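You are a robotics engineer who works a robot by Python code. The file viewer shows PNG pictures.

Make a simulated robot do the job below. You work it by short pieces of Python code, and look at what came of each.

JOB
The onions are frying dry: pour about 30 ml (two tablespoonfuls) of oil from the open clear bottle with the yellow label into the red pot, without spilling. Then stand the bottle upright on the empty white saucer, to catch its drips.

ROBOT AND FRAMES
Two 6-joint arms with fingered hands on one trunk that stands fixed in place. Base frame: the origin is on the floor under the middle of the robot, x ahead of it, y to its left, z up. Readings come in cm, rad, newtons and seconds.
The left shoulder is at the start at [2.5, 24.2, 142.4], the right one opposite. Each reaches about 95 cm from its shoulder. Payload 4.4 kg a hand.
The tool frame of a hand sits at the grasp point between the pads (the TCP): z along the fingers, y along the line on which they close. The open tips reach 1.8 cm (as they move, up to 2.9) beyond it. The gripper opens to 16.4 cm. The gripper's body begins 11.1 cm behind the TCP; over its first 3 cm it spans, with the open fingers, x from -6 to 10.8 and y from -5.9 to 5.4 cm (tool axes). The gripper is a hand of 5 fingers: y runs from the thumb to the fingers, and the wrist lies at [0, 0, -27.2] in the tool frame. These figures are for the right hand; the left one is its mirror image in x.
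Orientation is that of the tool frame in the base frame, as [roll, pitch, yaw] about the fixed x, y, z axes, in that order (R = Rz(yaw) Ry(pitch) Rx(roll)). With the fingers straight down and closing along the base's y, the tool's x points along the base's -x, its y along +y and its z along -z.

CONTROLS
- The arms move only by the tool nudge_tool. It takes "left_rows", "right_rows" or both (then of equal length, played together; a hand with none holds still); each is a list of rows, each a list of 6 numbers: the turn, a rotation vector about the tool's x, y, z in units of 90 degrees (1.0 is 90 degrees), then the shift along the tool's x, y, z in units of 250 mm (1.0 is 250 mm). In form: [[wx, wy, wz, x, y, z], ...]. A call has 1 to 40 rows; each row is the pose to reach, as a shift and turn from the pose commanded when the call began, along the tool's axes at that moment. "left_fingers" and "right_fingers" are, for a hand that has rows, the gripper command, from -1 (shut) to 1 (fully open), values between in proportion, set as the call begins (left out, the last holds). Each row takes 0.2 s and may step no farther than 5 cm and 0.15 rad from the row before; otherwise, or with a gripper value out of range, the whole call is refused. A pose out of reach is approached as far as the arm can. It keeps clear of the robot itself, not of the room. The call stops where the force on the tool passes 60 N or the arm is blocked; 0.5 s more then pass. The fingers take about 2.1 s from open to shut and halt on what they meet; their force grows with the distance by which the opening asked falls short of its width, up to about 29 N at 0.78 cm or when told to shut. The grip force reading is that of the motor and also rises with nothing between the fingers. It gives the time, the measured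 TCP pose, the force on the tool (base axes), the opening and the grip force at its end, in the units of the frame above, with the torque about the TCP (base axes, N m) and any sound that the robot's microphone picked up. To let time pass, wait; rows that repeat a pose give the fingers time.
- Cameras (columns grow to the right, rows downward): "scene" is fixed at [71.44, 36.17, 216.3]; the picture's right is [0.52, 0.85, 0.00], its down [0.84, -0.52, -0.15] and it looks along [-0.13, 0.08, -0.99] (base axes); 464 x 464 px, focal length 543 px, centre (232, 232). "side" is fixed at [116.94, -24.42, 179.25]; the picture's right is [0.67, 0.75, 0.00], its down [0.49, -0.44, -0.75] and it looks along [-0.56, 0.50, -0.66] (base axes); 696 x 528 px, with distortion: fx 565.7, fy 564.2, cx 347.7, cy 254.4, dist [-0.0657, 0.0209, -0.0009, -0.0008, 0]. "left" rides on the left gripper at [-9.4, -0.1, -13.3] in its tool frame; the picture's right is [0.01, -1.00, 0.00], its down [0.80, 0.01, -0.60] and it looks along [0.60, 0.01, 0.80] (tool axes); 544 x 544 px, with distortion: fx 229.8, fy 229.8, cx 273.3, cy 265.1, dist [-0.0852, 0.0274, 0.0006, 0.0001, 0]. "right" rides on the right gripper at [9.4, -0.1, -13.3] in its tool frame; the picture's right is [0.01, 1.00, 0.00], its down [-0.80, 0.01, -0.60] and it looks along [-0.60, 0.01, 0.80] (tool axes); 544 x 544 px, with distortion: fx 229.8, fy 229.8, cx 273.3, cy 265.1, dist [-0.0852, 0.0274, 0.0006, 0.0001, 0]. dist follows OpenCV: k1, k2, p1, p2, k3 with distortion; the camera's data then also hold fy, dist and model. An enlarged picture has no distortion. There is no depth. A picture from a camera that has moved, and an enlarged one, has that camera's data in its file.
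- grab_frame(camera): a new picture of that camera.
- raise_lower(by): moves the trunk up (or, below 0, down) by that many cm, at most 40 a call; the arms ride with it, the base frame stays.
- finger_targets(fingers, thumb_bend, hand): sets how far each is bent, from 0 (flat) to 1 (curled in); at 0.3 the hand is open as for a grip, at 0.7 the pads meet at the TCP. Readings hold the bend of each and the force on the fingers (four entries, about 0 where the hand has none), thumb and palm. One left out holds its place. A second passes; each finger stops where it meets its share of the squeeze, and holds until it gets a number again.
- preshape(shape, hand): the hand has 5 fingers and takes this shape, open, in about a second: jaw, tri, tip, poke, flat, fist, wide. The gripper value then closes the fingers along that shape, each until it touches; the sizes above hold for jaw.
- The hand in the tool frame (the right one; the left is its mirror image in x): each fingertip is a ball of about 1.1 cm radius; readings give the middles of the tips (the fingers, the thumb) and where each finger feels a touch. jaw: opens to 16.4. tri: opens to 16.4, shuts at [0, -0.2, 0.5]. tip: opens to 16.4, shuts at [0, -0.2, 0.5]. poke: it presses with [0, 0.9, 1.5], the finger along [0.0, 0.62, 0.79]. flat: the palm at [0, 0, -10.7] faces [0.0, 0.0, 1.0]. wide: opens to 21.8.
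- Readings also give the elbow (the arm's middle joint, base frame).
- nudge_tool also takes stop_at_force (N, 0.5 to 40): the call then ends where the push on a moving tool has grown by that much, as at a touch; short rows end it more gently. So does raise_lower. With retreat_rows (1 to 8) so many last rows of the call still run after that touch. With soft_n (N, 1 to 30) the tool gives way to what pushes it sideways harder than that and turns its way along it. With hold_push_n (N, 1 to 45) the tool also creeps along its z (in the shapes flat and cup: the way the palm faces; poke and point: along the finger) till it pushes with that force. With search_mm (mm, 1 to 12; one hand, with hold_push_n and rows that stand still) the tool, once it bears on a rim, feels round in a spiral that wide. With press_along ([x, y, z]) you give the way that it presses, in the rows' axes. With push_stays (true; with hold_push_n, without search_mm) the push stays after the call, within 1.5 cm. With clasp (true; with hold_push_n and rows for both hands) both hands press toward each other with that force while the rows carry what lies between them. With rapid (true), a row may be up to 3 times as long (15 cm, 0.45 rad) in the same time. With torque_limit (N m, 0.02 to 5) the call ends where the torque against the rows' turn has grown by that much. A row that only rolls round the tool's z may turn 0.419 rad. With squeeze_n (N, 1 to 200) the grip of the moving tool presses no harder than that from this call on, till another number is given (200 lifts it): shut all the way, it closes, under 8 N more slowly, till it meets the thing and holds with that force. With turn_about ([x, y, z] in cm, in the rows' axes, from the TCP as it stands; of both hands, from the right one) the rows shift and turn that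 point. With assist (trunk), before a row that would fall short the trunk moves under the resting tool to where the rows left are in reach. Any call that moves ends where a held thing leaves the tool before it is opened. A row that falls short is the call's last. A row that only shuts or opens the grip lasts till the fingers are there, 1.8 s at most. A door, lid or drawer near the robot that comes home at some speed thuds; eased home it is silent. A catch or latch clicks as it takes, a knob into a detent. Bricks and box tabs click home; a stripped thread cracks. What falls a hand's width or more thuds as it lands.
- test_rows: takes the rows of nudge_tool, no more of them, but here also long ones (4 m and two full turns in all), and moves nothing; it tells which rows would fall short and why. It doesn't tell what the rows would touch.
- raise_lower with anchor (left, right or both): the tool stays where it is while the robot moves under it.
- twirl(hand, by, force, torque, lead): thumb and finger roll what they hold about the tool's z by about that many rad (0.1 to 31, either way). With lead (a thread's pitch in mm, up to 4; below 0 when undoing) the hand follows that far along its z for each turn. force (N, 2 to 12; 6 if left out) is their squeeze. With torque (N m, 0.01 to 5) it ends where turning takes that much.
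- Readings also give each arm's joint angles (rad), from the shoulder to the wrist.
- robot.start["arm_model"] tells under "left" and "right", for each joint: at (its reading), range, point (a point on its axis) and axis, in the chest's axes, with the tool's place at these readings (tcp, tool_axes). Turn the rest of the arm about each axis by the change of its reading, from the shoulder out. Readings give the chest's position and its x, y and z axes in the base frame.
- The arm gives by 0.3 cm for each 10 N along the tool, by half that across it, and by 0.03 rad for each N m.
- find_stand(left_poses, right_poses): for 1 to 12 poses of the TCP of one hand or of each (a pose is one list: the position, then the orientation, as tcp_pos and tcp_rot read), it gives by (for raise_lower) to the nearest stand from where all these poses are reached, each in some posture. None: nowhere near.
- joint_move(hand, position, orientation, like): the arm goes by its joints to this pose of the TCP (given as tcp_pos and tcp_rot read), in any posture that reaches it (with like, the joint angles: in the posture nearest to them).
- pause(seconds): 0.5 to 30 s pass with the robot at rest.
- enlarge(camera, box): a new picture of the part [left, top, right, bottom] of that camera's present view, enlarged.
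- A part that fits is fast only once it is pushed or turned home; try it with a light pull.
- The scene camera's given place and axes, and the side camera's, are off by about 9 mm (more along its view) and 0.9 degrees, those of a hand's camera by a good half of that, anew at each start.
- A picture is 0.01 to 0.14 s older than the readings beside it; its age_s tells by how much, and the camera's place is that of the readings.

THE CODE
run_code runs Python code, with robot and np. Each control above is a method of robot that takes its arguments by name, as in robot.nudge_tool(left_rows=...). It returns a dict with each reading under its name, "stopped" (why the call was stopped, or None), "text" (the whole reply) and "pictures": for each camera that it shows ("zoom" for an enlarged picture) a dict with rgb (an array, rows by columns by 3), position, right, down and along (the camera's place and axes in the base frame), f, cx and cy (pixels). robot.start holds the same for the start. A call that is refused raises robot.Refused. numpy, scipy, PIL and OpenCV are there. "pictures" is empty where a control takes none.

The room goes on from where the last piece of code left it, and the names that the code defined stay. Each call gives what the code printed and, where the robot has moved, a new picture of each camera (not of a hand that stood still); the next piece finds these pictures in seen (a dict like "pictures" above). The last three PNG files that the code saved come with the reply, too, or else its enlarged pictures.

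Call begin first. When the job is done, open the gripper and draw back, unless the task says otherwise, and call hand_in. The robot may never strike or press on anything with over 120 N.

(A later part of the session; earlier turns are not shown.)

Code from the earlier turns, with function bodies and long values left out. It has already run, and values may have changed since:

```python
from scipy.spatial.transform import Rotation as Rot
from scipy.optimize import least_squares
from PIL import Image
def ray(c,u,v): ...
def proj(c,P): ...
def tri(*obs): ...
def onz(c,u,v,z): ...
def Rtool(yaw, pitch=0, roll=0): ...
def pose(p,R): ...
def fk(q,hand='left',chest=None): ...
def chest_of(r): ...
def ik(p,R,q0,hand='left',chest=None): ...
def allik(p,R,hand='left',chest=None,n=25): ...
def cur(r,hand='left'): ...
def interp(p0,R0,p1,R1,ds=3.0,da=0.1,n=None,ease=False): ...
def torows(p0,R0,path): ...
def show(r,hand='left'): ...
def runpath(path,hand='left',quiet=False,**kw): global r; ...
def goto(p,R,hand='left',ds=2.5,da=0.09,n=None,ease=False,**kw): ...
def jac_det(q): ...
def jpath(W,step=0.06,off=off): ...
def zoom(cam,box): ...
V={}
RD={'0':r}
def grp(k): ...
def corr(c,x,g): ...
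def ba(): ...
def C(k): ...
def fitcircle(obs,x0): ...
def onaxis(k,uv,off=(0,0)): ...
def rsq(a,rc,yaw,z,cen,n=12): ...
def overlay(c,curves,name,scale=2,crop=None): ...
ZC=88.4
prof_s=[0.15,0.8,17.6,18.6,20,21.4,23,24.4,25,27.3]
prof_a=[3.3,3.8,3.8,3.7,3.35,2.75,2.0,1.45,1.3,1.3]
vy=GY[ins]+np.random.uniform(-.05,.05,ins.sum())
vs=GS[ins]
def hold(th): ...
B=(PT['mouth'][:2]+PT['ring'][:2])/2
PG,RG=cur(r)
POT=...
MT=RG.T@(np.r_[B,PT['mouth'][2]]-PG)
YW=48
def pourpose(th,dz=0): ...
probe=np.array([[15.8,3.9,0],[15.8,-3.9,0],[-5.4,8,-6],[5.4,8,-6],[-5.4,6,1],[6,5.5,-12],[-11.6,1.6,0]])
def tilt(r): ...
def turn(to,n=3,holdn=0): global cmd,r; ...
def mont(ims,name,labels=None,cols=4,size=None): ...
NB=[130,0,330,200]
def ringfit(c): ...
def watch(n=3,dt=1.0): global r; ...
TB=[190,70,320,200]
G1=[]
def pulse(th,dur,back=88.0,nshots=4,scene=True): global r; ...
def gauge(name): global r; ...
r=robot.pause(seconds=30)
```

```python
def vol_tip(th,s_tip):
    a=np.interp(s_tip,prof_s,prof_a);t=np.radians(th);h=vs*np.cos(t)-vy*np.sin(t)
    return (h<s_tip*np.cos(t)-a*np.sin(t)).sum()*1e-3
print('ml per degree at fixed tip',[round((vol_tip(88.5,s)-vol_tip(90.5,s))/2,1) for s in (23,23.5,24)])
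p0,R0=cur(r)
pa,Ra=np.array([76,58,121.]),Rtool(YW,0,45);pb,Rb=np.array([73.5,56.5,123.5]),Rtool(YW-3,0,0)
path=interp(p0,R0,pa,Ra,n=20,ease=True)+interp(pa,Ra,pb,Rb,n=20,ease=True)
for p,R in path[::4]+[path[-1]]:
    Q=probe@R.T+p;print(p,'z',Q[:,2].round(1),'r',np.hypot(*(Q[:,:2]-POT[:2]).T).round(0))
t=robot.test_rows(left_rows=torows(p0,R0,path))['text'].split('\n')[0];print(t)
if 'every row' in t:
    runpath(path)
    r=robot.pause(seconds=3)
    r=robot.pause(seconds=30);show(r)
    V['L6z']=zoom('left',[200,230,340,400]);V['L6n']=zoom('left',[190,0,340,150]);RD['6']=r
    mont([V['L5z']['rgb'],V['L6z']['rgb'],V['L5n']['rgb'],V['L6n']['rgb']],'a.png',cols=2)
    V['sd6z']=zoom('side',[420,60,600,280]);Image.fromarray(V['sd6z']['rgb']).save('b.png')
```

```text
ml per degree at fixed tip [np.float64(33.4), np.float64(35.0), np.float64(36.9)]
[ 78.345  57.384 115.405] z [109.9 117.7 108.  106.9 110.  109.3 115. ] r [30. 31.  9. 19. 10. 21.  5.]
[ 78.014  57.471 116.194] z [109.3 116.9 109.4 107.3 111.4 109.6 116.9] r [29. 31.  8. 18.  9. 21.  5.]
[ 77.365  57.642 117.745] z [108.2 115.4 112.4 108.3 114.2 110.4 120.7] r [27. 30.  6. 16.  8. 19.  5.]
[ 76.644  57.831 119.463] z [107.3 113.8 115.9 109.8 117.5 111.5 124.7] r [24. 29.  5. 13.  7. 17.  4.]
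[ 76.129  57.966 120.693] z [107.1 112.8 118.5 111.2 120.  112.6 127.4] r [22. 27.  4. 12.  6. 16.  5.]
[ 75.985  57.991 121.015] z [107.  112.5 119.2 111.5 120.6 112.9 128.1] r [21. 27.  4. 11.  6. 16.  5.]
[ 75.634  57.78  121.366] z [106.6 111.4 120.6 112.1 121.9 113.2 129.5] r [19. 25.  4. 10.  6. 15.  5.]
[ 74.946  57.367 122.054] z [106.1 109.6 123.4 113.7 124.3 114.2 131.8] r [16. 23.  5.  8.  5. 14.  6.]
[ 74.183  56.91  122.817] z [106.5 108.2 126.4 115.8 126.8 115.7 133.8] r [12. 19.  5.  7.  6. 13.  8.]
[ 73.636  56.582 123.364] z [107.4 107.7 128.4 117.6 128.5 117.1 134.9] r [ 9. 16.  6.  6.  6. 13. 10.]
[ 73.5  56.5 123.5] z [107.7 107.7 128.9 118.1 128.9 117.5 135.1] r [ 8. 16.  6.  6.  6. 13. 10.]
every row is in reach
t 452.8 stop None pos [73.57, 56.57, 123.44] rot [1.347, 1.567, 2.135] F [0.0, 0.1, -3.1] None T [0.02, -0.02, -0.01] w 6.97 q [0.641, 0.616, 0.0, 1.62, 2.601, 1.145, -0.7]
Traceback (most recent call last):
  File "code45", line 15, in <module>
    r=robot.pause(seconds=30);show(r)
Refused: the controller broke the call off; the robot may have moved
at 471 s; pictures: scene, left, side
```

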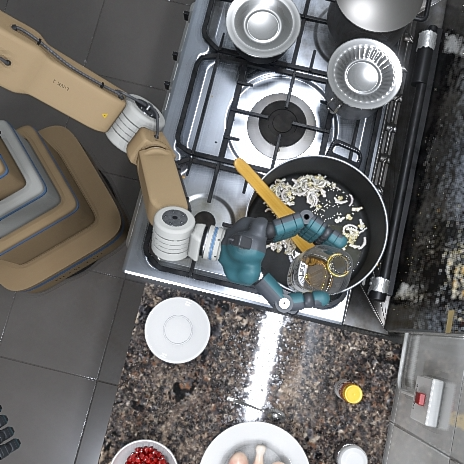

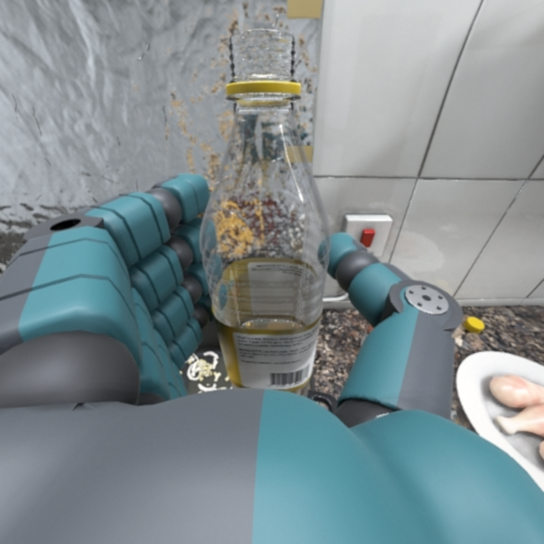

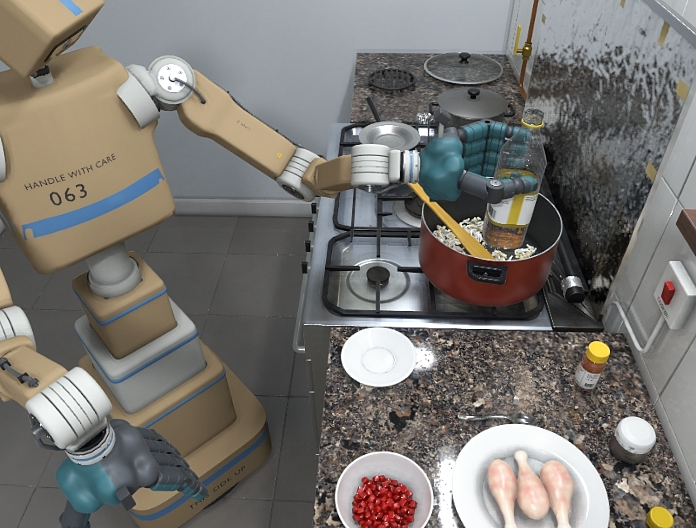

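```python
ws=[]
for i in range(2):
    r=robot.pause(seconds=8);show(r);ws.append(r['left_mean force'][2])
print(ws,r['left_finger forces'],r['left_touch'])
V['L6z']=zoom('left',[200,230,340,400]);V['L6n']=zoom('left',[190,0,340,150]);RD['6']=r
mont([V['L5z']['rgb'],V['L6z']['rgb'],V['L5n']['rgb'],V['L6n']['rgb']],'a.png',cols=2)
V['sd6z']=zoom('side',[420,90,600,270]);Image.fromarray(V['sd6z']['rgb']).save('b.png')
```

```text
t 483.2 stop None pos [73.4, 56.5, 123.58] rot [1.2, 1.569, 1.987] F [0.3, 0.2, -2.2] [-0.04, -0.05, -2.77] T [0.0, -0.05, 0.0] w 6.97 q [0.641, 0.616, 0.0, 1.621, 2.601, 1.147, -0.7]
t 491.5 stop None pos [73.4, 56.5, 123.58] rot [1.196, 1.569, 1.985] F [-0.7, 0.2, -3.3] [-0.01, 0.04, -2.81] T [0.0, -0.01, 0.04] w 6.97 q [0.641, 0.616, 0.0, 1.621, 2.601, 1.147, -0.7]
[-2.77, -2.81] [0.0, 11.1, 8.7, 6.6, 26.4, 0.0] [None, [-1.4, 3.79, 0.55], [1.37, 3.75, 0.61], [4.26, 3.69, 0.56], [-0.1, -3.77, 0.23]]
at 493 s; pictures: scene, side, a.png, b.png
```

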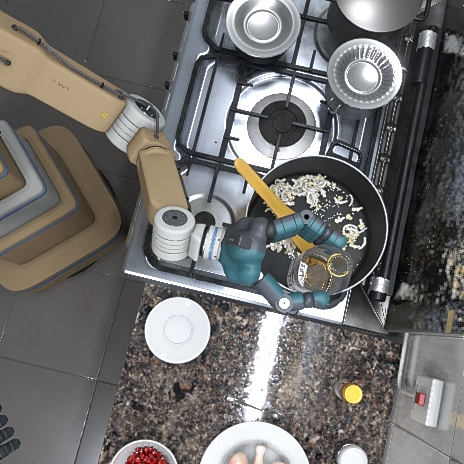

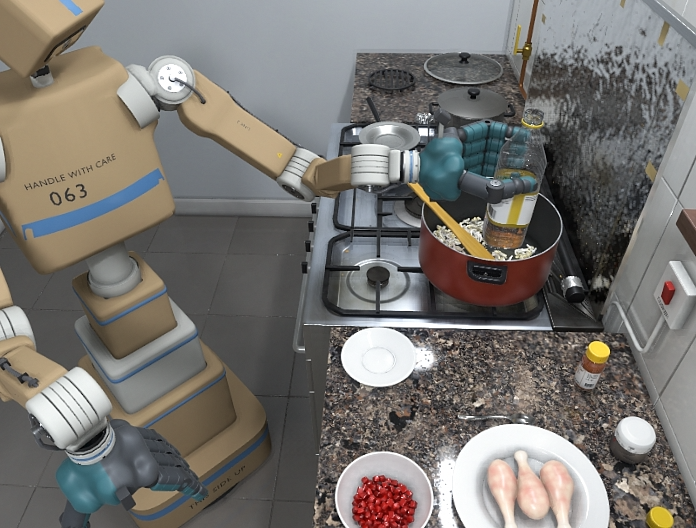

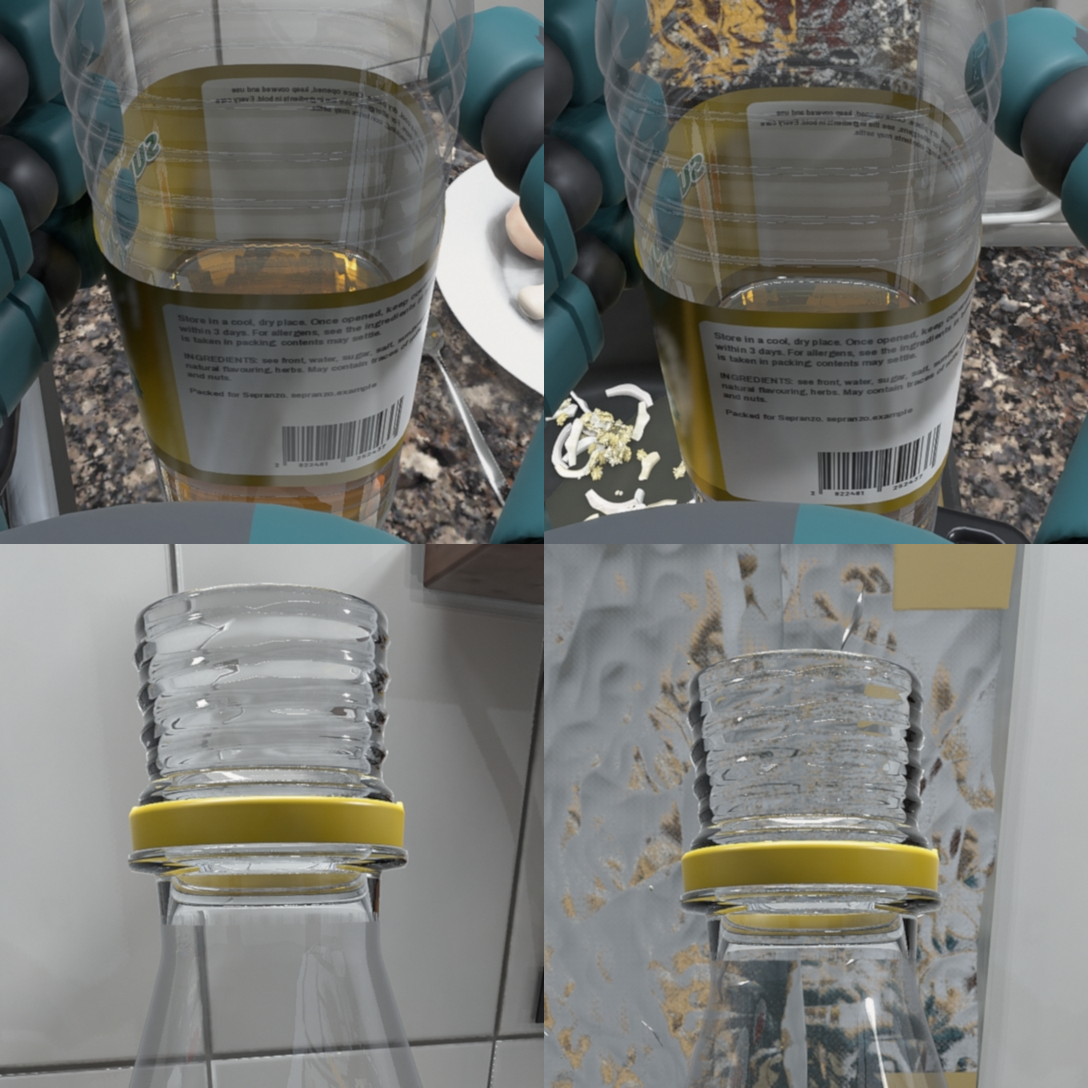

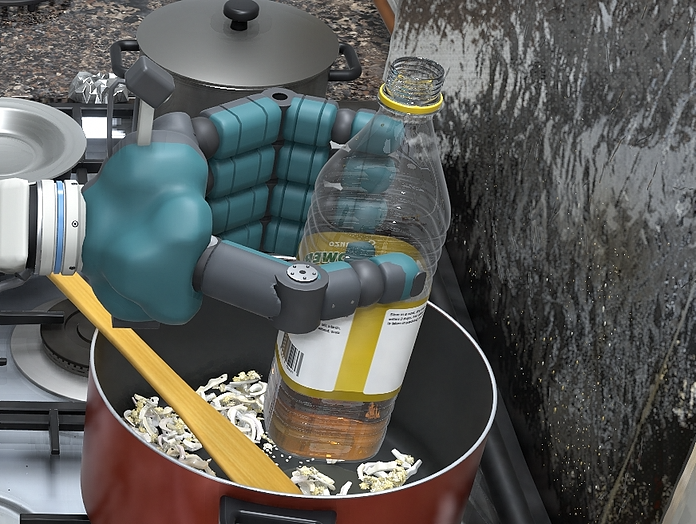

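```python
def toolcam(k,rk):
    c=dict(C(k));p,R=cur(RD[rk])
    c['position']=R.T@(c['position']-p)
    for a in ('right','down','along'): c[a]=R.T@c[a]
    return c
c5z,c5n,c6z,c6n=toolcam('L5z','5'),toolcam('L5n','5'),toolcam('L6z','6'),toolcam('L6n','6')
def hit(c,uv,a,n,far=False):
    p,d=ray(c,*uv);ts=np.arange(3,40,0.005);P=p+ts[:,None]*d
    ins=np.abs((P[:,1]-MT[1])/a)**n+np.abs((P[:,2]-MT[2])/a)**n<=1
    return P[ins][-1 if far else 0]
def edge(c,uv):
    p,d=ray(c,*uv);return p+d*(MT[2]-p[2])/d[2]
M=[(hit(c5z,(163,306),3.9,3.6),c6z,(157,321)),(hit(c5z,(283,428),3.9,3.6),c6z,(274,452)),(hit(c5z,(286,461),3.9,3.6),c6z,(277,488)),(hit(c5z,(202,81),3.9,3.6,True),c6z,(203,103)),
(hit(c5z,(400,397),3.9,3.6),c6z,(396,423)),
(edge(c5n,(130,282)),c6n,(138,326)),(edge(c5n,(404,280)),c6n,(394,326)),(hit(c5n,(262,40),1.5,2),c6n,(261,106)),(hit(c5n,(267,254),1.85,2),c6n,(266,298))]
for m in M: print(m[0])
def f(x): return np.concatenate([proj(c,Rot.from_rotvec(x[:3]).apply(P)+x[3:])[0]-uv for P,c,uv in M])
s=least_squares(f,np.zeros(6));print(np.degrees(s.x[:3]),s.x[3:],s.fun.round(1))
dR=Rot.from_rotvec(s.x[:3]).as_matrix();dt=s.x[3:]
up0=RG.T@np.array([0,0,1.]);base0=RG.T@(np.r_[B,ZC]-PG)
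upT=dR@up0;baseT=dR@base0+dt;print('up in tool',upT,'base in tool',baseT)
p,R=cur(r)
def bottle_curves(p,R):
    out=[]
    for z,a,rc in ((0.2,3.7,2.2),(5.8,3.9,2.3),(13.4,3.9,2.3),(25.45,1.85,1.85),(27.3,1.5,1.5)):
        Q=rsq(a,rc,23,ZC+z,B);Q=(Q-PG)@RG;Q=Q@dR.T+dt;out.append(Q@R.T+p)
    return out
overlay(C('sd6z'),bottle_curves(p,R),'a.png',crop=(230,30,500,490))
SAU,e=fitcircle({'Z2':[(29,203),(218,203),(124,108),(124,299)],'sd2z':[(103,425),(309,430),(200,348),(205,510)]},[67,27,90,7]);print('saucer',SAU)
SAUi,e=fitcircle({'Z2':[(81,203),(167,203),(124,159),(124,247)],'sd2z':[(158,437),(252,438),(205,402),(205,474)]},[67,27,90,3]);print('saucer in',SAUi)
```

```text
[ 2.912  2.31  -3.926]
[ 7.435 -0.097 -4.085]
[ 9.042 -0.156 -4.084]
[2.563 2.116 3.6  ]
[ 6.985 -2.951 -3.58 ]
[-9.924  1.932 -0.186]
[-9.904 -1.662 -0.186]
[-11.67    0.072  -1.684]
[-10.029   0.075  -2.032]
[0.867 2.959 0.172] [ 0.438 -0.063  0.128] [-1.7  0.1  1.5  0.4  1.7  0.1 -1.2 -0.3 -1.3 -0.5  0.4 -0.1  2.  -0.7
  0.1  1.1 -1.7 -0.5]
up in tool [-0.999 -0.002  0.05 ] base in tool [16.16   0.018 -0.833]
saucer [67.73  26.822 90.444  7.428]
saucer in [67.737 26.751 89.096  3.4  ]
at 493 s; pictures: a.png
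```

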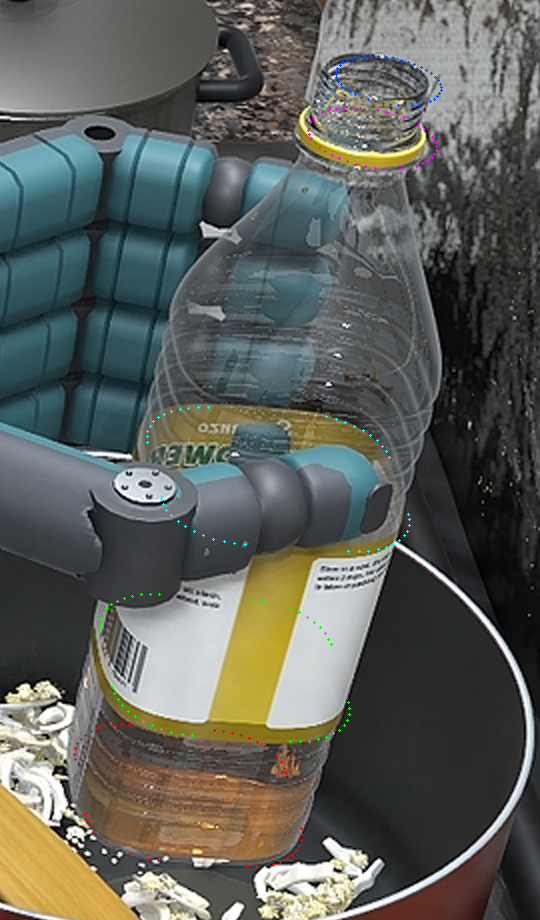

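```python
def placepose(yw,zb,xy=(67.73,26.79)):
    R=Rtool(yw);a=R@upT;ax=np.cross(a,[0,0,1]);R=Rot.from_rotvec(ax/np.linalg.norm(ax)*np.arcsin(np.linalg.norm(ax))).as_matrix()@R
    return np.r_[xy,zb]-R@baseT,R
p0,R0=cur(r);CH=chest_of(r)
for yw in (7,9,11,13):
    uu=np.array([np.cos(np.radians(yw)),np.sin(np.radians(yw)),0])
    pp,Rp=placepose(yw,89.2)
    seq=[placepose(30,107.5,(75,38)),placepose(yw+4,97,(70,29)),placepose(yw,93),(pp,Rp),(pp-4*uu,Rp),(pp-7*uu,Rp),(pp-7*uu+[0,0,8],Rp)]
    print(yw,pp,robot.test_rows(left_rows=torows(p0,R0,seq))['text'].split('\n')[0])
    q=np.array(r['left_joint angles']);off=p0-fk(q,'left',CH)[0]
    for p,R in seq:
        q,e=ik(p-off,R,q,'left',CH);print('   ',p,q,round(e,2),fk(q,'left',CH)[2][3])
```

```text
7 [ 67.748  26.809 105.381] left hand would fall short: row 6, 7 (row 6: joint 4 at its end (1 is at the shoulder); short by 1.0 cm and 0.017 rad; another posture of the arm reaches the last pose; with assist the robot looks for a place from which the rows are in reach)
    [ 75.009  38.024 123.681] [ 0.632  0.264  0.     1.801  2.502  1.046 -0.926] 0.0 [ 26.839  30.671 101.584]
    [ 70.016  29.02  113.181] [ 0.289  0.103  0.     1.993  2.741  0.7   -1.155] 0.0 [15.556 27.067 94.38 ]
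    [ 67.748  26.809 109.181] [ 0.17   0.034  0.     2.012  2.822  0.566 -1.267] 0.0 [11.261 25.027 92.98 ]
    [ 67.748  26.809 105.381] [ 0.125  0.013  0.     1.939  2.77   0.45  -1.224] 0.0 [ 9.625 24.412 92.624]
    [ 63.777  26.322 105.381] [ 0.019 -0.056  0.     2.056  2.849  0.446 -1.366] 0.0 [ 5.819 22.132 92.164]
    [ 60.8    25.956 105.381] [-0.056 -0.139  0.     2.118  2.862  0.418 -1.457] 0.87 [ 3.227 19.253 92.317]
    [ 60.8    25.956 113.381] [ 0.075 -0.129  0.     2.273  2.862  0.7   -1.492] 1.12 [ 7.722 19.472 92.625]
9 [ 67.747  26.81  105.381] left hand would fall short: row 7 (row 7: the arm would meet the robot's body; short by 6.4 cm and 0.0 rad; another posture of the arm reaches the last pose; with assist the robot looks for a place from which the rows are in reach)
    [ 75.009  38.024 123.681] [ 0.632  0.264  0.     1.801  2.502  1.046 -0.926] 0.0 [ 26.839  30.671 101.584]
    [ 70.015  29.021 113.181] [ 0.297  0.069  0.     1.986  2.674  0.709 -1.137] 0.0 [15.73  25.831 94.356]
    [ 67.747  26.81  109.181] [ 0.175 -0.002  0.     2.007  2.748  0.571 -1.242] 0.0 [11.363 23.728 92.994]
    [ 67.747  26.81  105.381] [ 0.129 -0.02   0.     1.934  2.684  0.457 -1.181] 0.0 [ 9.735 23.222 92.655]
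    [ 63.796  26.184 105.381] [ 0.023 -0.101  0.     2.05   2.766  0.444 -1.337] 0.0 [ 5.927 20.547 92.299]
    [ 60.833  25.715 105.381] [-0.063 -0.176  0.     2.13   2.861  0.424 -1.493] 0.0 [ 3.02  17.992 92.513]
    [ 60.833  25.715 113.381] [ 0.068 -0.152  0.     2.28   2.862  0.699 -1.516] 0.11 [ 7.467 18.68  92.706]
11 [ 67.746  26.81  105.381] left hand would fall short: row 6, 7 (row 6: the arm would meet the robot's body; short by 2.1 cm and 0.0 rad; the last pose is in reach with the trunk moved by -10.0 cm; with assist the robot looks for a place from which the rows are in reach)
    [ 75.009  38.024 123.681] [ 0.632  0.264  0.     1.801  2.502  1.046 -0.926] 0.0 [ 26.839  30.671 101.584]
    [ 70.015  29.021 113.181] [ 0.304  0.036  0.     1.977  2.605  0.717 -1.116] 0.0 [15.909 24.636 94.381]
    [ 67.746  26.81  109.181] [ 0.18  -0.038  0.     1.999  2.672  0.575 -1.213] 0.0 [11.477 22.465 93.058]
    [ 67.746  26.81  105.381] [ 0.135 -0.052  0.     1.927  2.596  0.464 -1.135] 0.0 [ 9.863 22.069 92.729]
    [ 63.82   26.047 105.381] [ 0.027 -0.144  0.     2.041  2.679  0.441 -1.302] 0.0 [ 6.053 19.022 92.499]
    [ 60.875  25.475 105.381] [-0.061 -0.23   0.     2.12   2.783  0.411 -1.475] 0.0 [ 3.155 16.124 92.894]
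    [ 60.875  25.475 113.381] [ 0.069 -0.215  0.     2.271  2.809  0.681 -1.537] 0.0 [ 7.433 16.491 93.116]
13 [ 67.745  26.811 105.381] left hand would fall short: row 5, 6, 7 (row 5: the arm would meet the robot's body; short by 0.9 cm and 0.0 rad; the last pose is in reach with the trunk moved by -15.0 cm; with assist the robot looks for a place from which the rows are in reach)
    [ 75.009  38.024 123.681] [ 0.632  0.264  0.     1.801  2.502  1.046 -0.926] 0.0 [ 26.839  30.671 101.584]
    [ 70.014  29.022 113.181] [ 0.313  0.004  0.     1.966  2.536  0.725 -1.093] 0.0 [16.097 23.488 94.453]
    [ 67.745  26.811 109.181] [ 0.186 -0.072  0.     1.991  2.594  0.579 -1.182] 0.0 [11.604 21.25  93.168]
    [ 67.745  26.811 105.381] [ 0.14  -0.083  0.     1.918  2.508  0.472 -1.087] 0.0 [10.012 20.958 92.841]
    [ 63.848  25.911 105.381] [ 0.031 -0.186  0.     2.031  2.587  0.437 -1.26 ] 0.0 [ 6.199 17.569 92.756]
    [ 60.925  25.236 105.381] [-0.058 -0.281  0.     2.108  2.695  0.396 -1.446] 0.0 [ 3.308 14.361 93.353]
    [ 60.925  25.236 113.381] [ 0.071 -0.28   0.     2.259  2.745  0.657 -1.549] 0.0 [ 7.422 14.271 93.684]
at 499 s; pictures: scene, side
```

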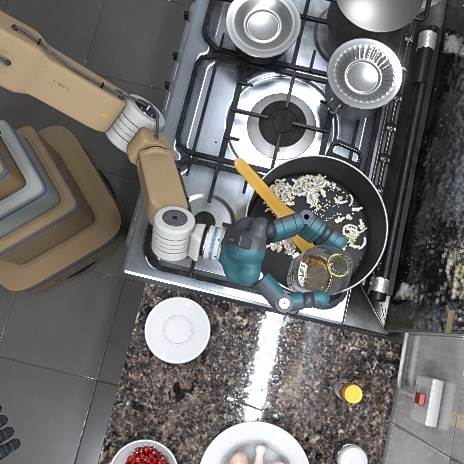

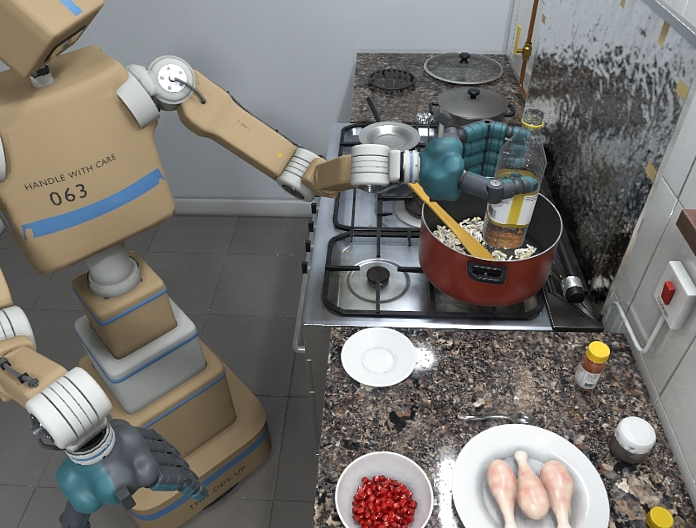

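```python
p0,R0=cur(r)
pa,Ra=placepose(30,107.5,(75,38));pb,Rb=placepose(14,97,(69.5,28.5));pc,Rc=placepose(10,92.3)
runpath(interp(p0,R0,pa,Ra,n=18,ease=True))
p0,R0=cur(r)
pts=interp(p0,R0,pb,Rb,n=16,ease=True)+interp(pb,Rb,pc,Rc,n=10,ease=True)
runpath(pts);print([l for l in r['text'].split('\n') if 'reach' in l])
r=robot.pause(seconds=1.5);show(r)
p,R=cur(r);print('base',p+R@baseT,'up',R@upT,ringfit(zoom('left',NB)))
V['sd7z']=zoom('side',[310,230,450,400]);V['sc7z']=zoom('scene',[125,275,235,385])
overlay(C('sd7z'),bottle_curves(p,R),'a.png',crop=(150,0,550,524));overlay(C('sc7z'),bottle_curves(p,R),'b.png')
```

```text
t 507.4 stop None pos [74.96, 37.88, 123.49] rot [0.074, 1.521, 0.598] F [-1.3, -0.5, -2.0] None T [0.0, 0.0, 0.01] w 6.97 q [0.623, 0.262, 0.0, 1.803, 2.494, 1.035, -0.923]
t 513.2 stop None pos [67.67, 26.79, 108.6] rot [-0.011, 1.517, 0.16] F [-0.4, 0.8, -3.3] None T [0.02, -0.02, -0.03] w 6.97 q [0.169, -0.01, 0.0, 1.983, 2.7, 0.541, -1.204]
[]
t 514.9 stop None pos [67.69, 26.75, 108.56] rot [-0.024, 1.52, 0.149] F [0.7, 1.6, -2.8] [-0.15, -0.11, -2.72] T [-0.02, 0.0, 0.0] w 6.97 q [0.169, -0.01, 0.0, 1.981, 2.7, 0.541, -1.204]
base [67.679 26.747 92.379] up [-0.    -0.001  1.   ] [ -56.  -808.9  318.5]
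at 516 s; pictures: scene, left, side, a.png, b.png
```

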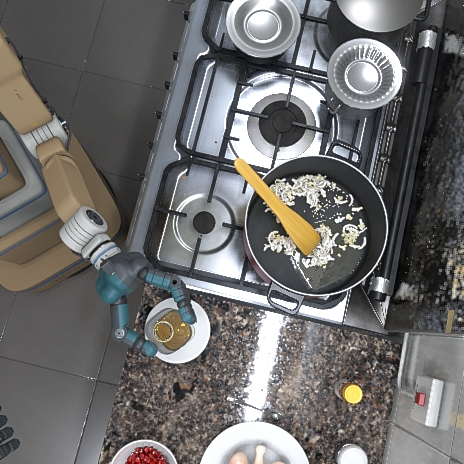

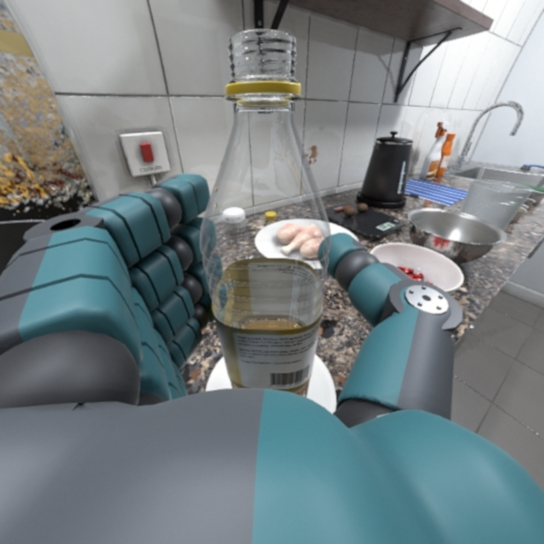

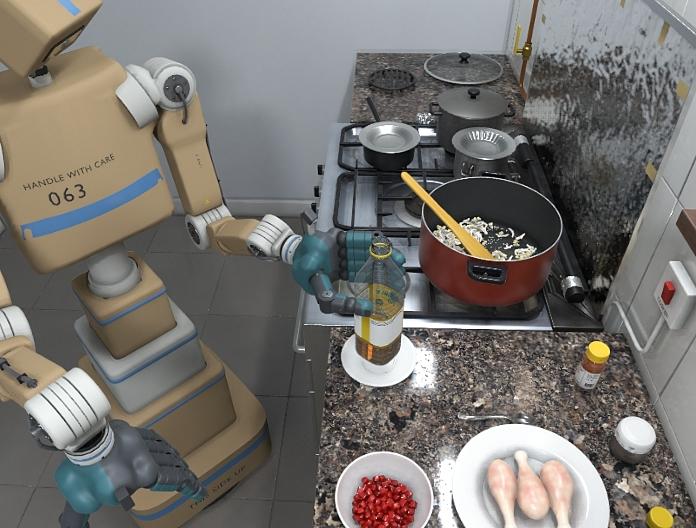

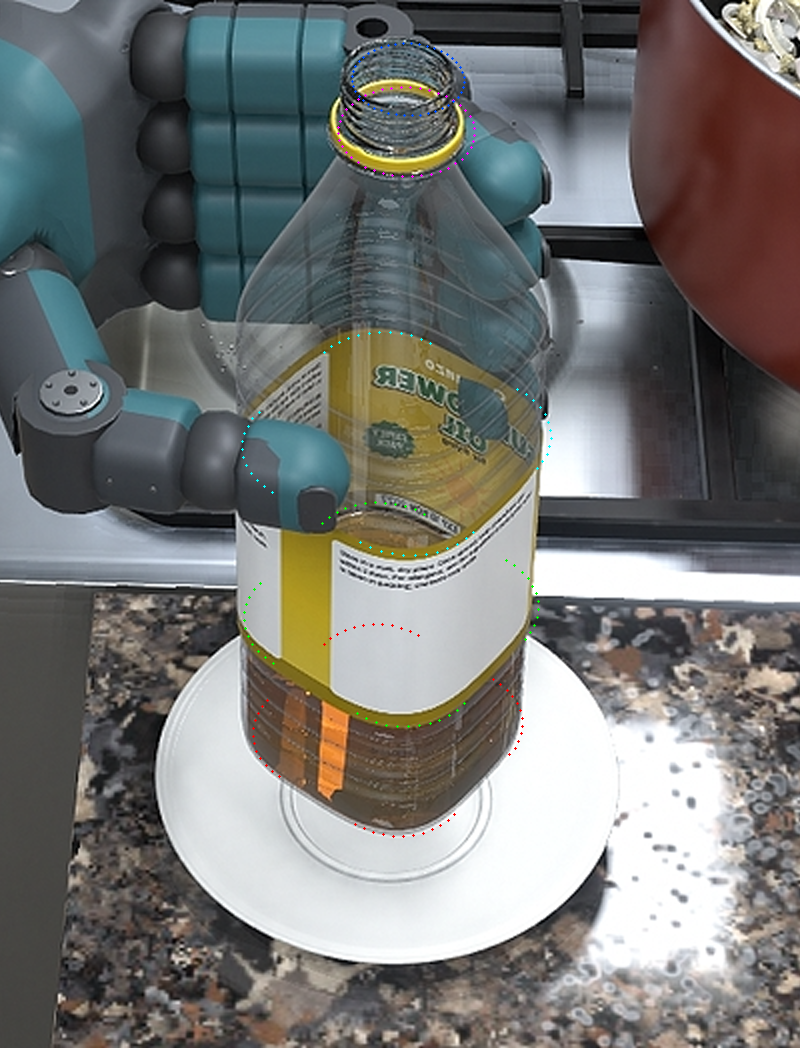

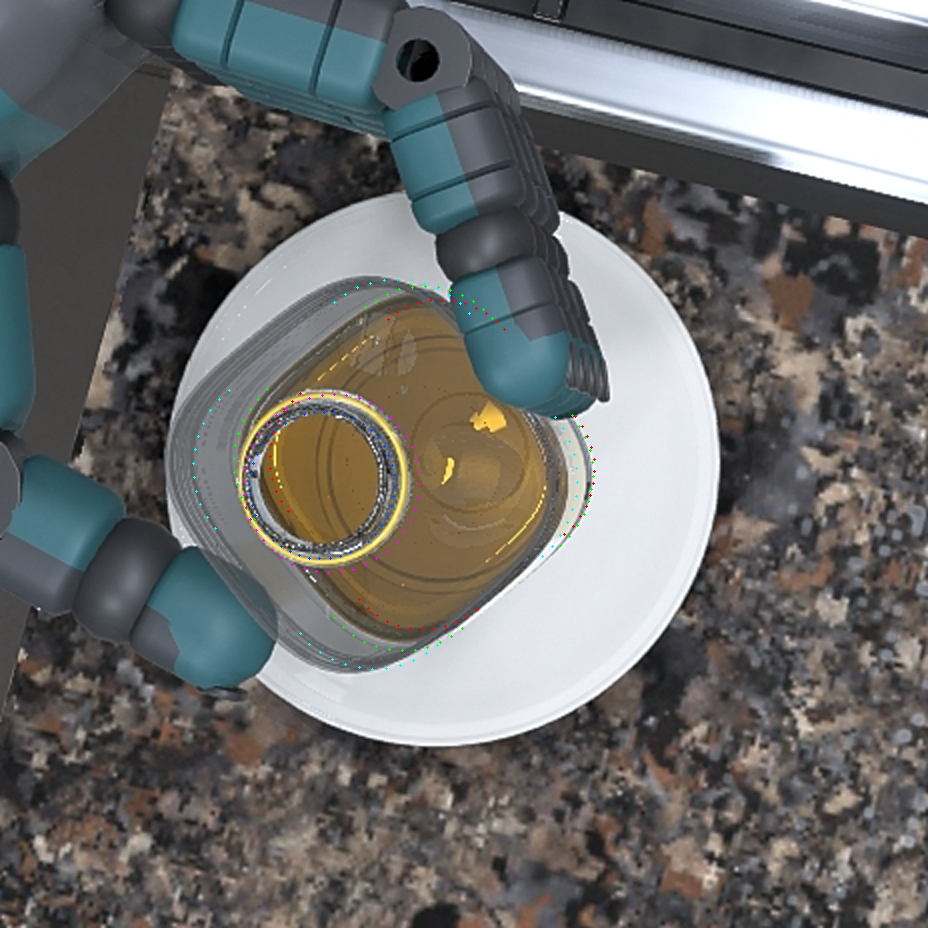

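```python
XY=(67.82,26.9)
p1,R1=placepose(10,90.3,XY);goto(p1,R1,n=6,stop_at_force=3)
p1,R1=placepose(10,88.4,XY);goto(p1,R1,n=19,stop_at_force=2.5)
print(r['text'])
r=robot.pause(seconds=2);show(r)
p,R=cur(r);print('base',p+R@baseT,'up',R@upT)
V['sd8z']=zoom('side',[330,310,430,400])
```

```text
t 521.4 stop None pos [67.97, 26.79, 106.52] rot [-0.031, 1.519, 0.138] F [0.5, -0.4, -3.5] None T [0.03, -0.01, -0.02] w 6.97 q [0.15, -0.016, 0.0, 1.937, 2.66, 0.48, -1.159]
t 525.4 stop stopped in row 16 (left hand): the force on the tool changed by as much as was asked; the commanded pose now lies on the row's line, as far along as the tool got pos [67.88, 26.98, 105.18] rot [0.011, 1.521, 0.19] F [0.3, 0.2, -0.8] None T [0.05, 0.02, -0.02] w 6.97 q [0.136, -0.024, 0.0, 1.909, 2.611, 0.447, -1.117]
clock: 525.4
left_tcp_pos: [67.88, 26.98, 105.18]
left_tcp_rot: [0.011, 1.521, 0.19]
left_ft_force: [0.3, 0.2, -0.8]
left_torque: [0.05, 0.02, -0.02]
left_width: 6.97
left_finger_force: 24.2
left_shape: jaw
left_bend: [0.53, 0.52]
left_finger forces: [0.1, 11.3, 8.7, 6.5, 26.2, 0.0]
left_fingertips: [[-4.24, 4.6, 0.68], [-1.43, 4.63, 0.68], [1.37, 4.64, 0.59], [4.35, 4.55, 0.64], [0.09, -4.91, 0.22]]
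left_touch: [-, [-1.48, 3.84, 0.52], [1.36, 3.72, 0.6], [4.33, 3.71, 0.46], [0.04, -3.72, 0.23]]
left_joint angles: [0.136, -0.024, 0.0, 1.909, 2.611, 0.447, -1.117]
left_elbow: [9.67, 23.42, 92.8]
right_tcp_pos: [66.22, -24.28, 95.02]
right_tcp_rot: [-3.139, -0.001, -3.14]
right_ft_force: [0.1, 0.2, 0.3]
right_torque: [0.02, 0.05, 0.03]
right_width: 16.4
right_finger_force: 0.1
right_shape: jaw
right_bend: [0.3, 0.3]
right_finger forces: [0.1, 0.0, 0.1, 0.0, 0.0, 0.1]
right_fingertips: [[4.32, 9.31, 0.66], [1.39, 9.33, 0.74], [-1.45, 9.32, 0.68], [-4.34, 9.33, 0.67], [-0.01, -9.56, 0.4]]
right_joint angles: [0.981, 0.279, 0.0, 1.082, 0.318, -2.018, -1.407]
right_elbow: [35.19, -28.36, 111.07]
left joints allow a turn about the tool's z of: [1.92, -4.014]
trunk travel left (down, up): [-52.6, 21.6]
chest position: [1.2, 0.04, 127.26]
chest axes: [[0.9998, 0.0, -0.0211], [0.0, 1.0, 0.0001], [0.0211, -0.0001, 0.9998]]
stopped in row 16 (left hand): the force on the tool changed by as much as was asked; the commanded pose now lies on the row's line, as far along as the tool got
t 527.5 stop None pos [67.86, 26.98, 105.17] rot [0.002, 1.52, 0.179] F [-0.5, 1.1, -0.9] [-0.04, 0.22, -1.47] T [0.04, 0.03, 0.01] w 6.98 q [0.136, -0.024, 0.0, 1.909, 2.611, 0.447, -1.117]
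base [67.845 26.998 88.989] up [-0.    -0.002  1.   ]
at 528 s; pictures: scene, left, side, 308_zoom.png
```

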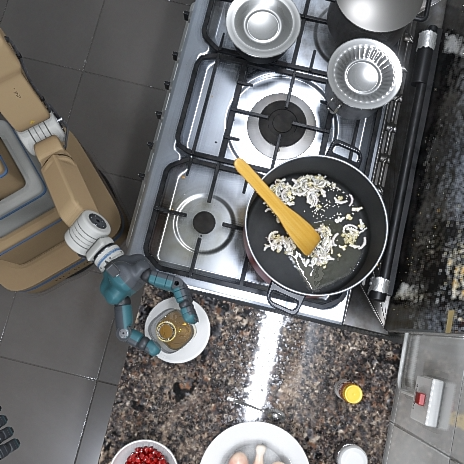

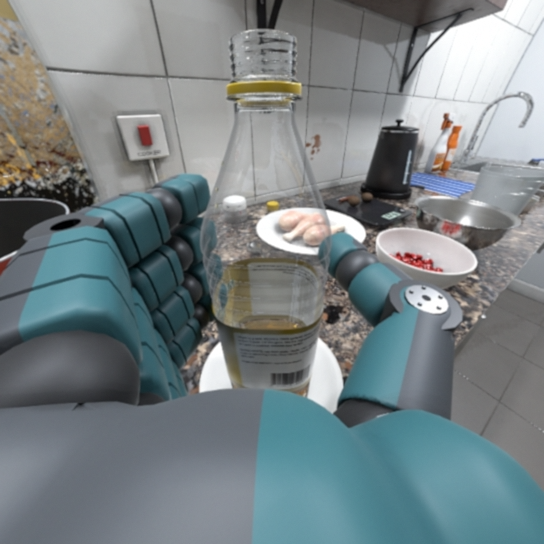

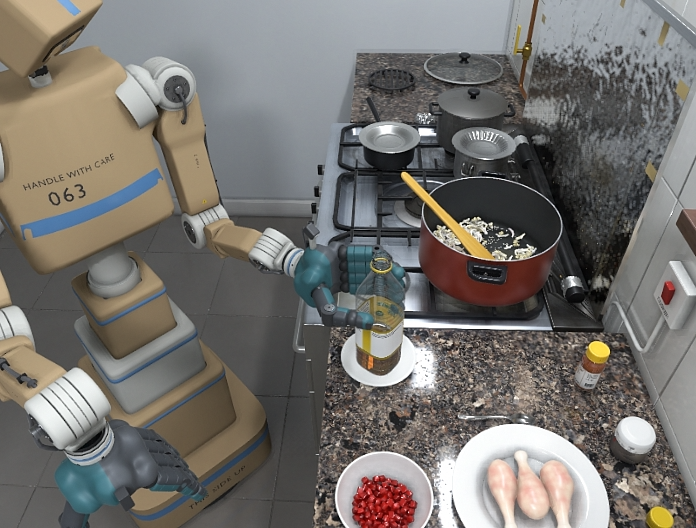

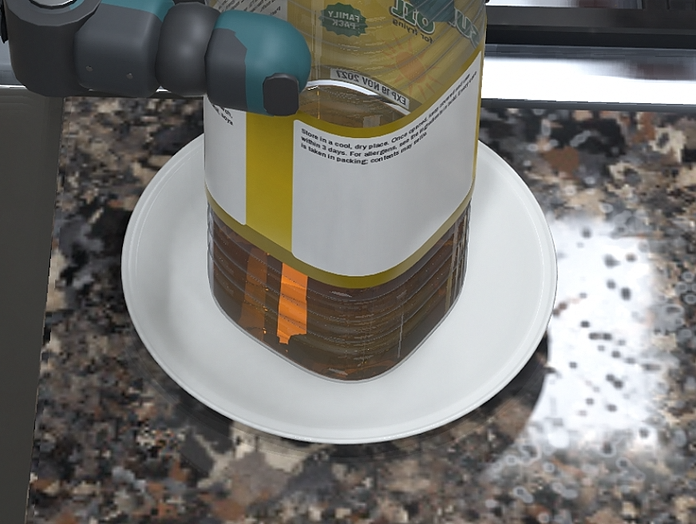

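```python
p,R=cur(r);d=R.T@np.array([0,0,-0.06])/25
r=robot.nudge_tool(left_rows=[[0,0,0,*map(float,d)]]*6);show(r)
r=robot.nudge_tool(left_rows=[[0]*6]*4,left_fingers=-1,squeeze_n=6);show(r);print(r['left_finger forces'])
r=robot.nudge_tool(left_rows=[[0]*6]*5,left_fingers=0.2);show(r);print(r['left_finger forces'])
a=zoom('left',NB);print(ringfit(a))
r=robot.nudge_tool(left_rows=[[0]*6]*6,left_fingers=1.0);show(r);print(r['left_finger forces'])
a=zoom('left',NB);print(ringfit(a))
V['sd9z']=zoom('side',[310,230,450,400])
```

```text
t 533.2 stop None pos [67.97, 26.94, 105.24] rot [-0.214, 1.519, -0.033] F [-0.4, -0.4, -1.2] [0.04, 0.18, -2.18] T [0.05, -0.03, 0.0] w 6.98 q [0.136, -0.023, 0.0, 1.911, 2.611, 0.449, -1.105]
t 534.6 stop None pos [67.96, 26.95, 105.23] rot [-0.192, 1.521, -0.012] F [0.3, 0.1, -1.6] [0.1, 0.21, -1.7] T [0.07, 0.0, 0.02] w 7.14 q [0.136, -0.023, 0.0, 1.911, 2.611, 0.449, -1.107]
[0.0, 3.5, 2.9, 2.3, 8.3, 0.0]
t 536.9 stop None pos [67.97, 26.89, 105.2] rot [-0.229, 1.519, -0.048] F [-0.6, 0.4, -0.1] [0.06, 0.04, -0.78] T [0.01, 0.01, -0.02] w 9.73 q [0.136, -0.024, 0.0, 1.909, 2.608, 0.447, -1.103]
[0.0, 0.0, 0.1, 0.1, 0.1, 0.1]
[ -42.  -813.7  327.3]
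t 539.6 stop None pos [67.96, 26.89, 105.19] rot [-0.236, 1.518, -0.052] F [-0.5, 0.8, -0.7] [-0.02, 0.06, -0.13] T [-0.02, 0.03, 0.01] w 16.39 q [0.136, -0.024, 0.0, 1.909, 2.608, 0.447, -1.103]
[0.0, 0.0, 0.1, 0.0, 0.0, 0.0]
[ -41.9 -813.7  327.3]
at 540 s; pictures: scene, left, side, 313_zoom.png, 315_zoom.png, 316_zoom.png
```

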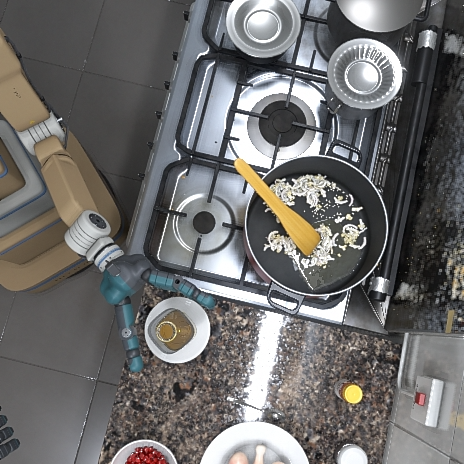

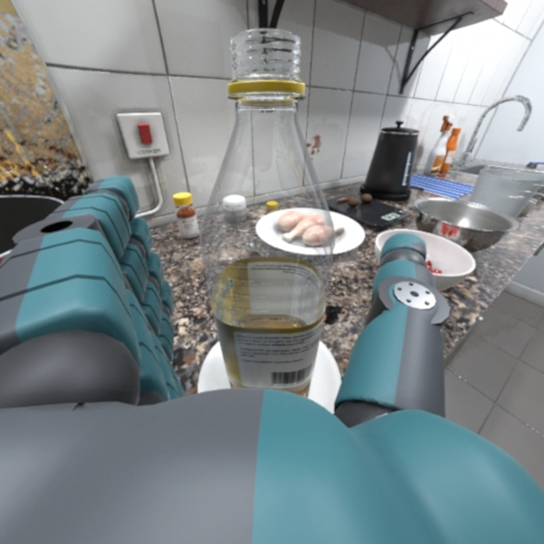

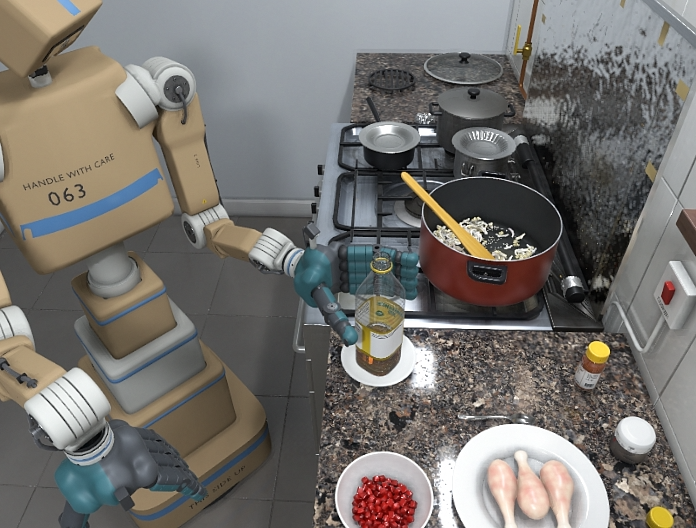

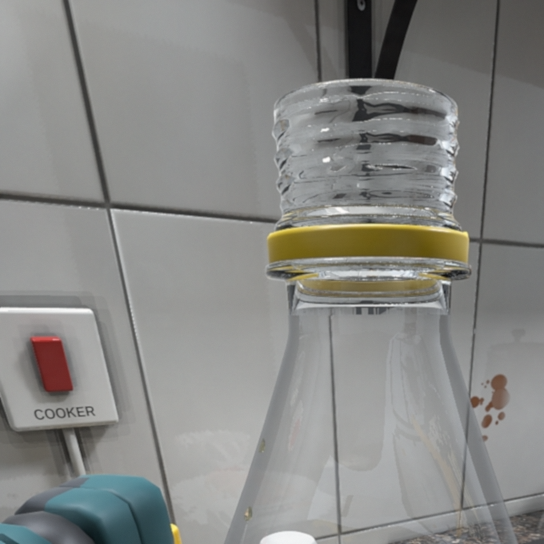

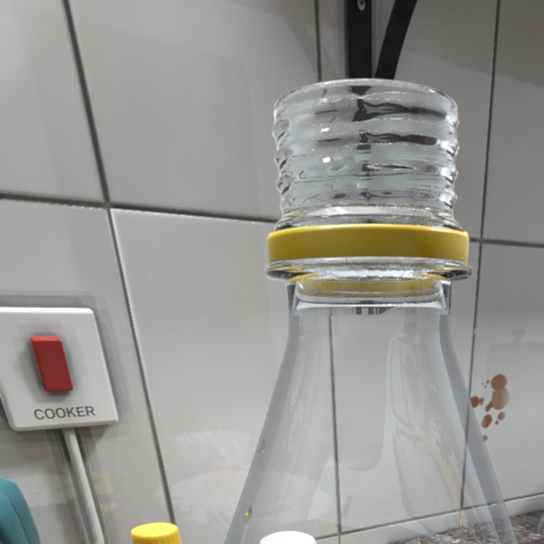

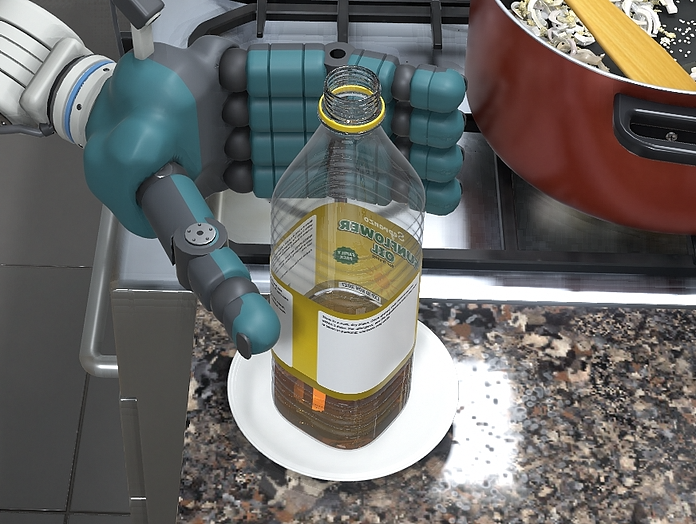

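```python
p,R=cur(r);uu=np.array([np.cos(np.radians(10)),np.sin(np.radians(10)),0])
goto(p-3*uu,R,n=5)
r=robot.raise_lower(by=15);show(r)
p0,R0=cur(r)
seq=[(p0+[0,1,10],Rtool(16,-3)),(np.array([60,33,136.]),Rtool(30,-8))]
print(robot.test_rows(left_rows=torows(p0,R0,seq))['text'].split('\n')[0])
```

```text
t 545.8 stop None pos [64.87, 26.44, 105.11] rot [-0.239, 1.521, -0.058] F [-0.6, -0.1, 1.4] None T [0.01, -0.04, 0.02] w 16.39 q [0.058, -0.084, 0.0, 1.997, 2.665, 0.436, -1.215]
t 548.4 stop None pos [64.86, 26.62, 119.92] rot [-0.241, 1.521, -0.064] F [0.4, 0.7, 0.1] None T [0.03, 0.0, 0.03] w 16.39 q [0.051, -0.084, 0.0, 1.984, 2.663, 0.431, -1.213]
left hand would fall short: row 2 (row 2: the arm would meet the robot's body; short by 2.6 cm and 0.07 rad; the last pose is in reach with the trunk moved by -5.0 cm; with assist the robot looks for a place from which the rows are in reach)
at 549 s; pictures: scene, right, left, side
```

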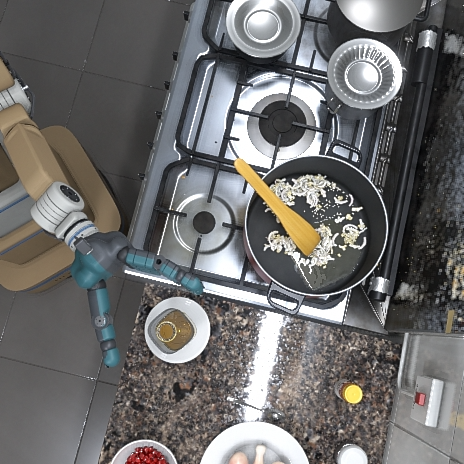

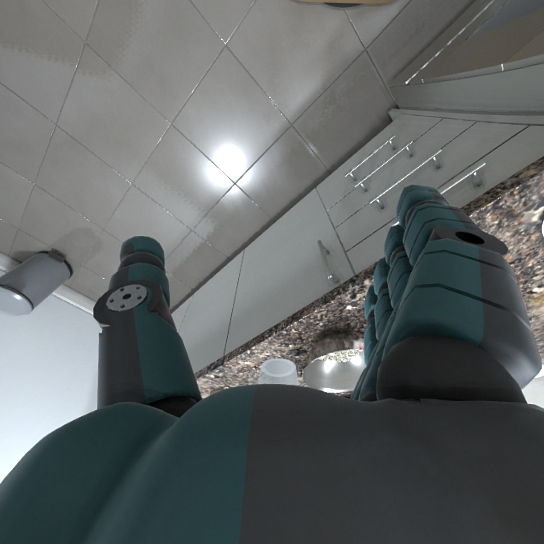

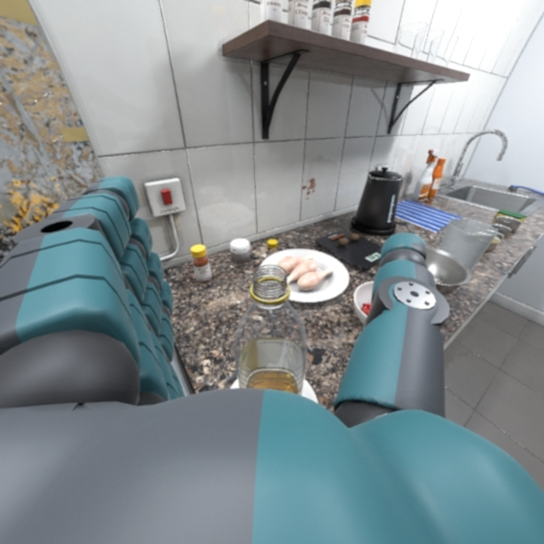

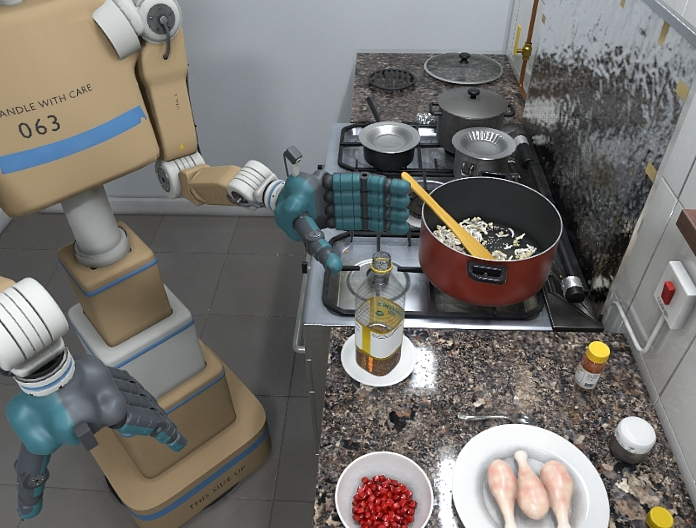

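```python
p0,R0=cur(r)
a=(p0+[0.5,1.5,10],Rtool(16,-3));b=(np.array([65.5,35,141.]),Rtool(27,-3))
runpath(interp(p0,R0,*a,n=8)+interp(*a,*b,n=9));print([l for l in r['text'].split('\n') if 'reach' in l])
r=robot.pause(seconds=2)
zp=zoom('scene',[225,135,405,315]);zc=zoom('scene',[135,280,295,400]);zs=zoom('side',[320,230,560,400])
mont([V['Z4']['rgb'],zp['rgb'],V['Z2']['rgb'],zc['rgb']],'a.png',cols=2)
Image.fromarray(zs['rgb']).save('b.png')
```

```text
t 557.2 stop None pos [65.77, 34.67, 141.29] rot [0.087, 1.515, 0.561] F [0.1, 0.2, 0.0] None T [0.01, -0.05, 0.0] w 16.39 q [0.506, 0.178, 0.0, 2.161, 2.56, 1.189, -1.145]
[]
at 560 s; pictures: scene, left, side, a.png, b.png
```

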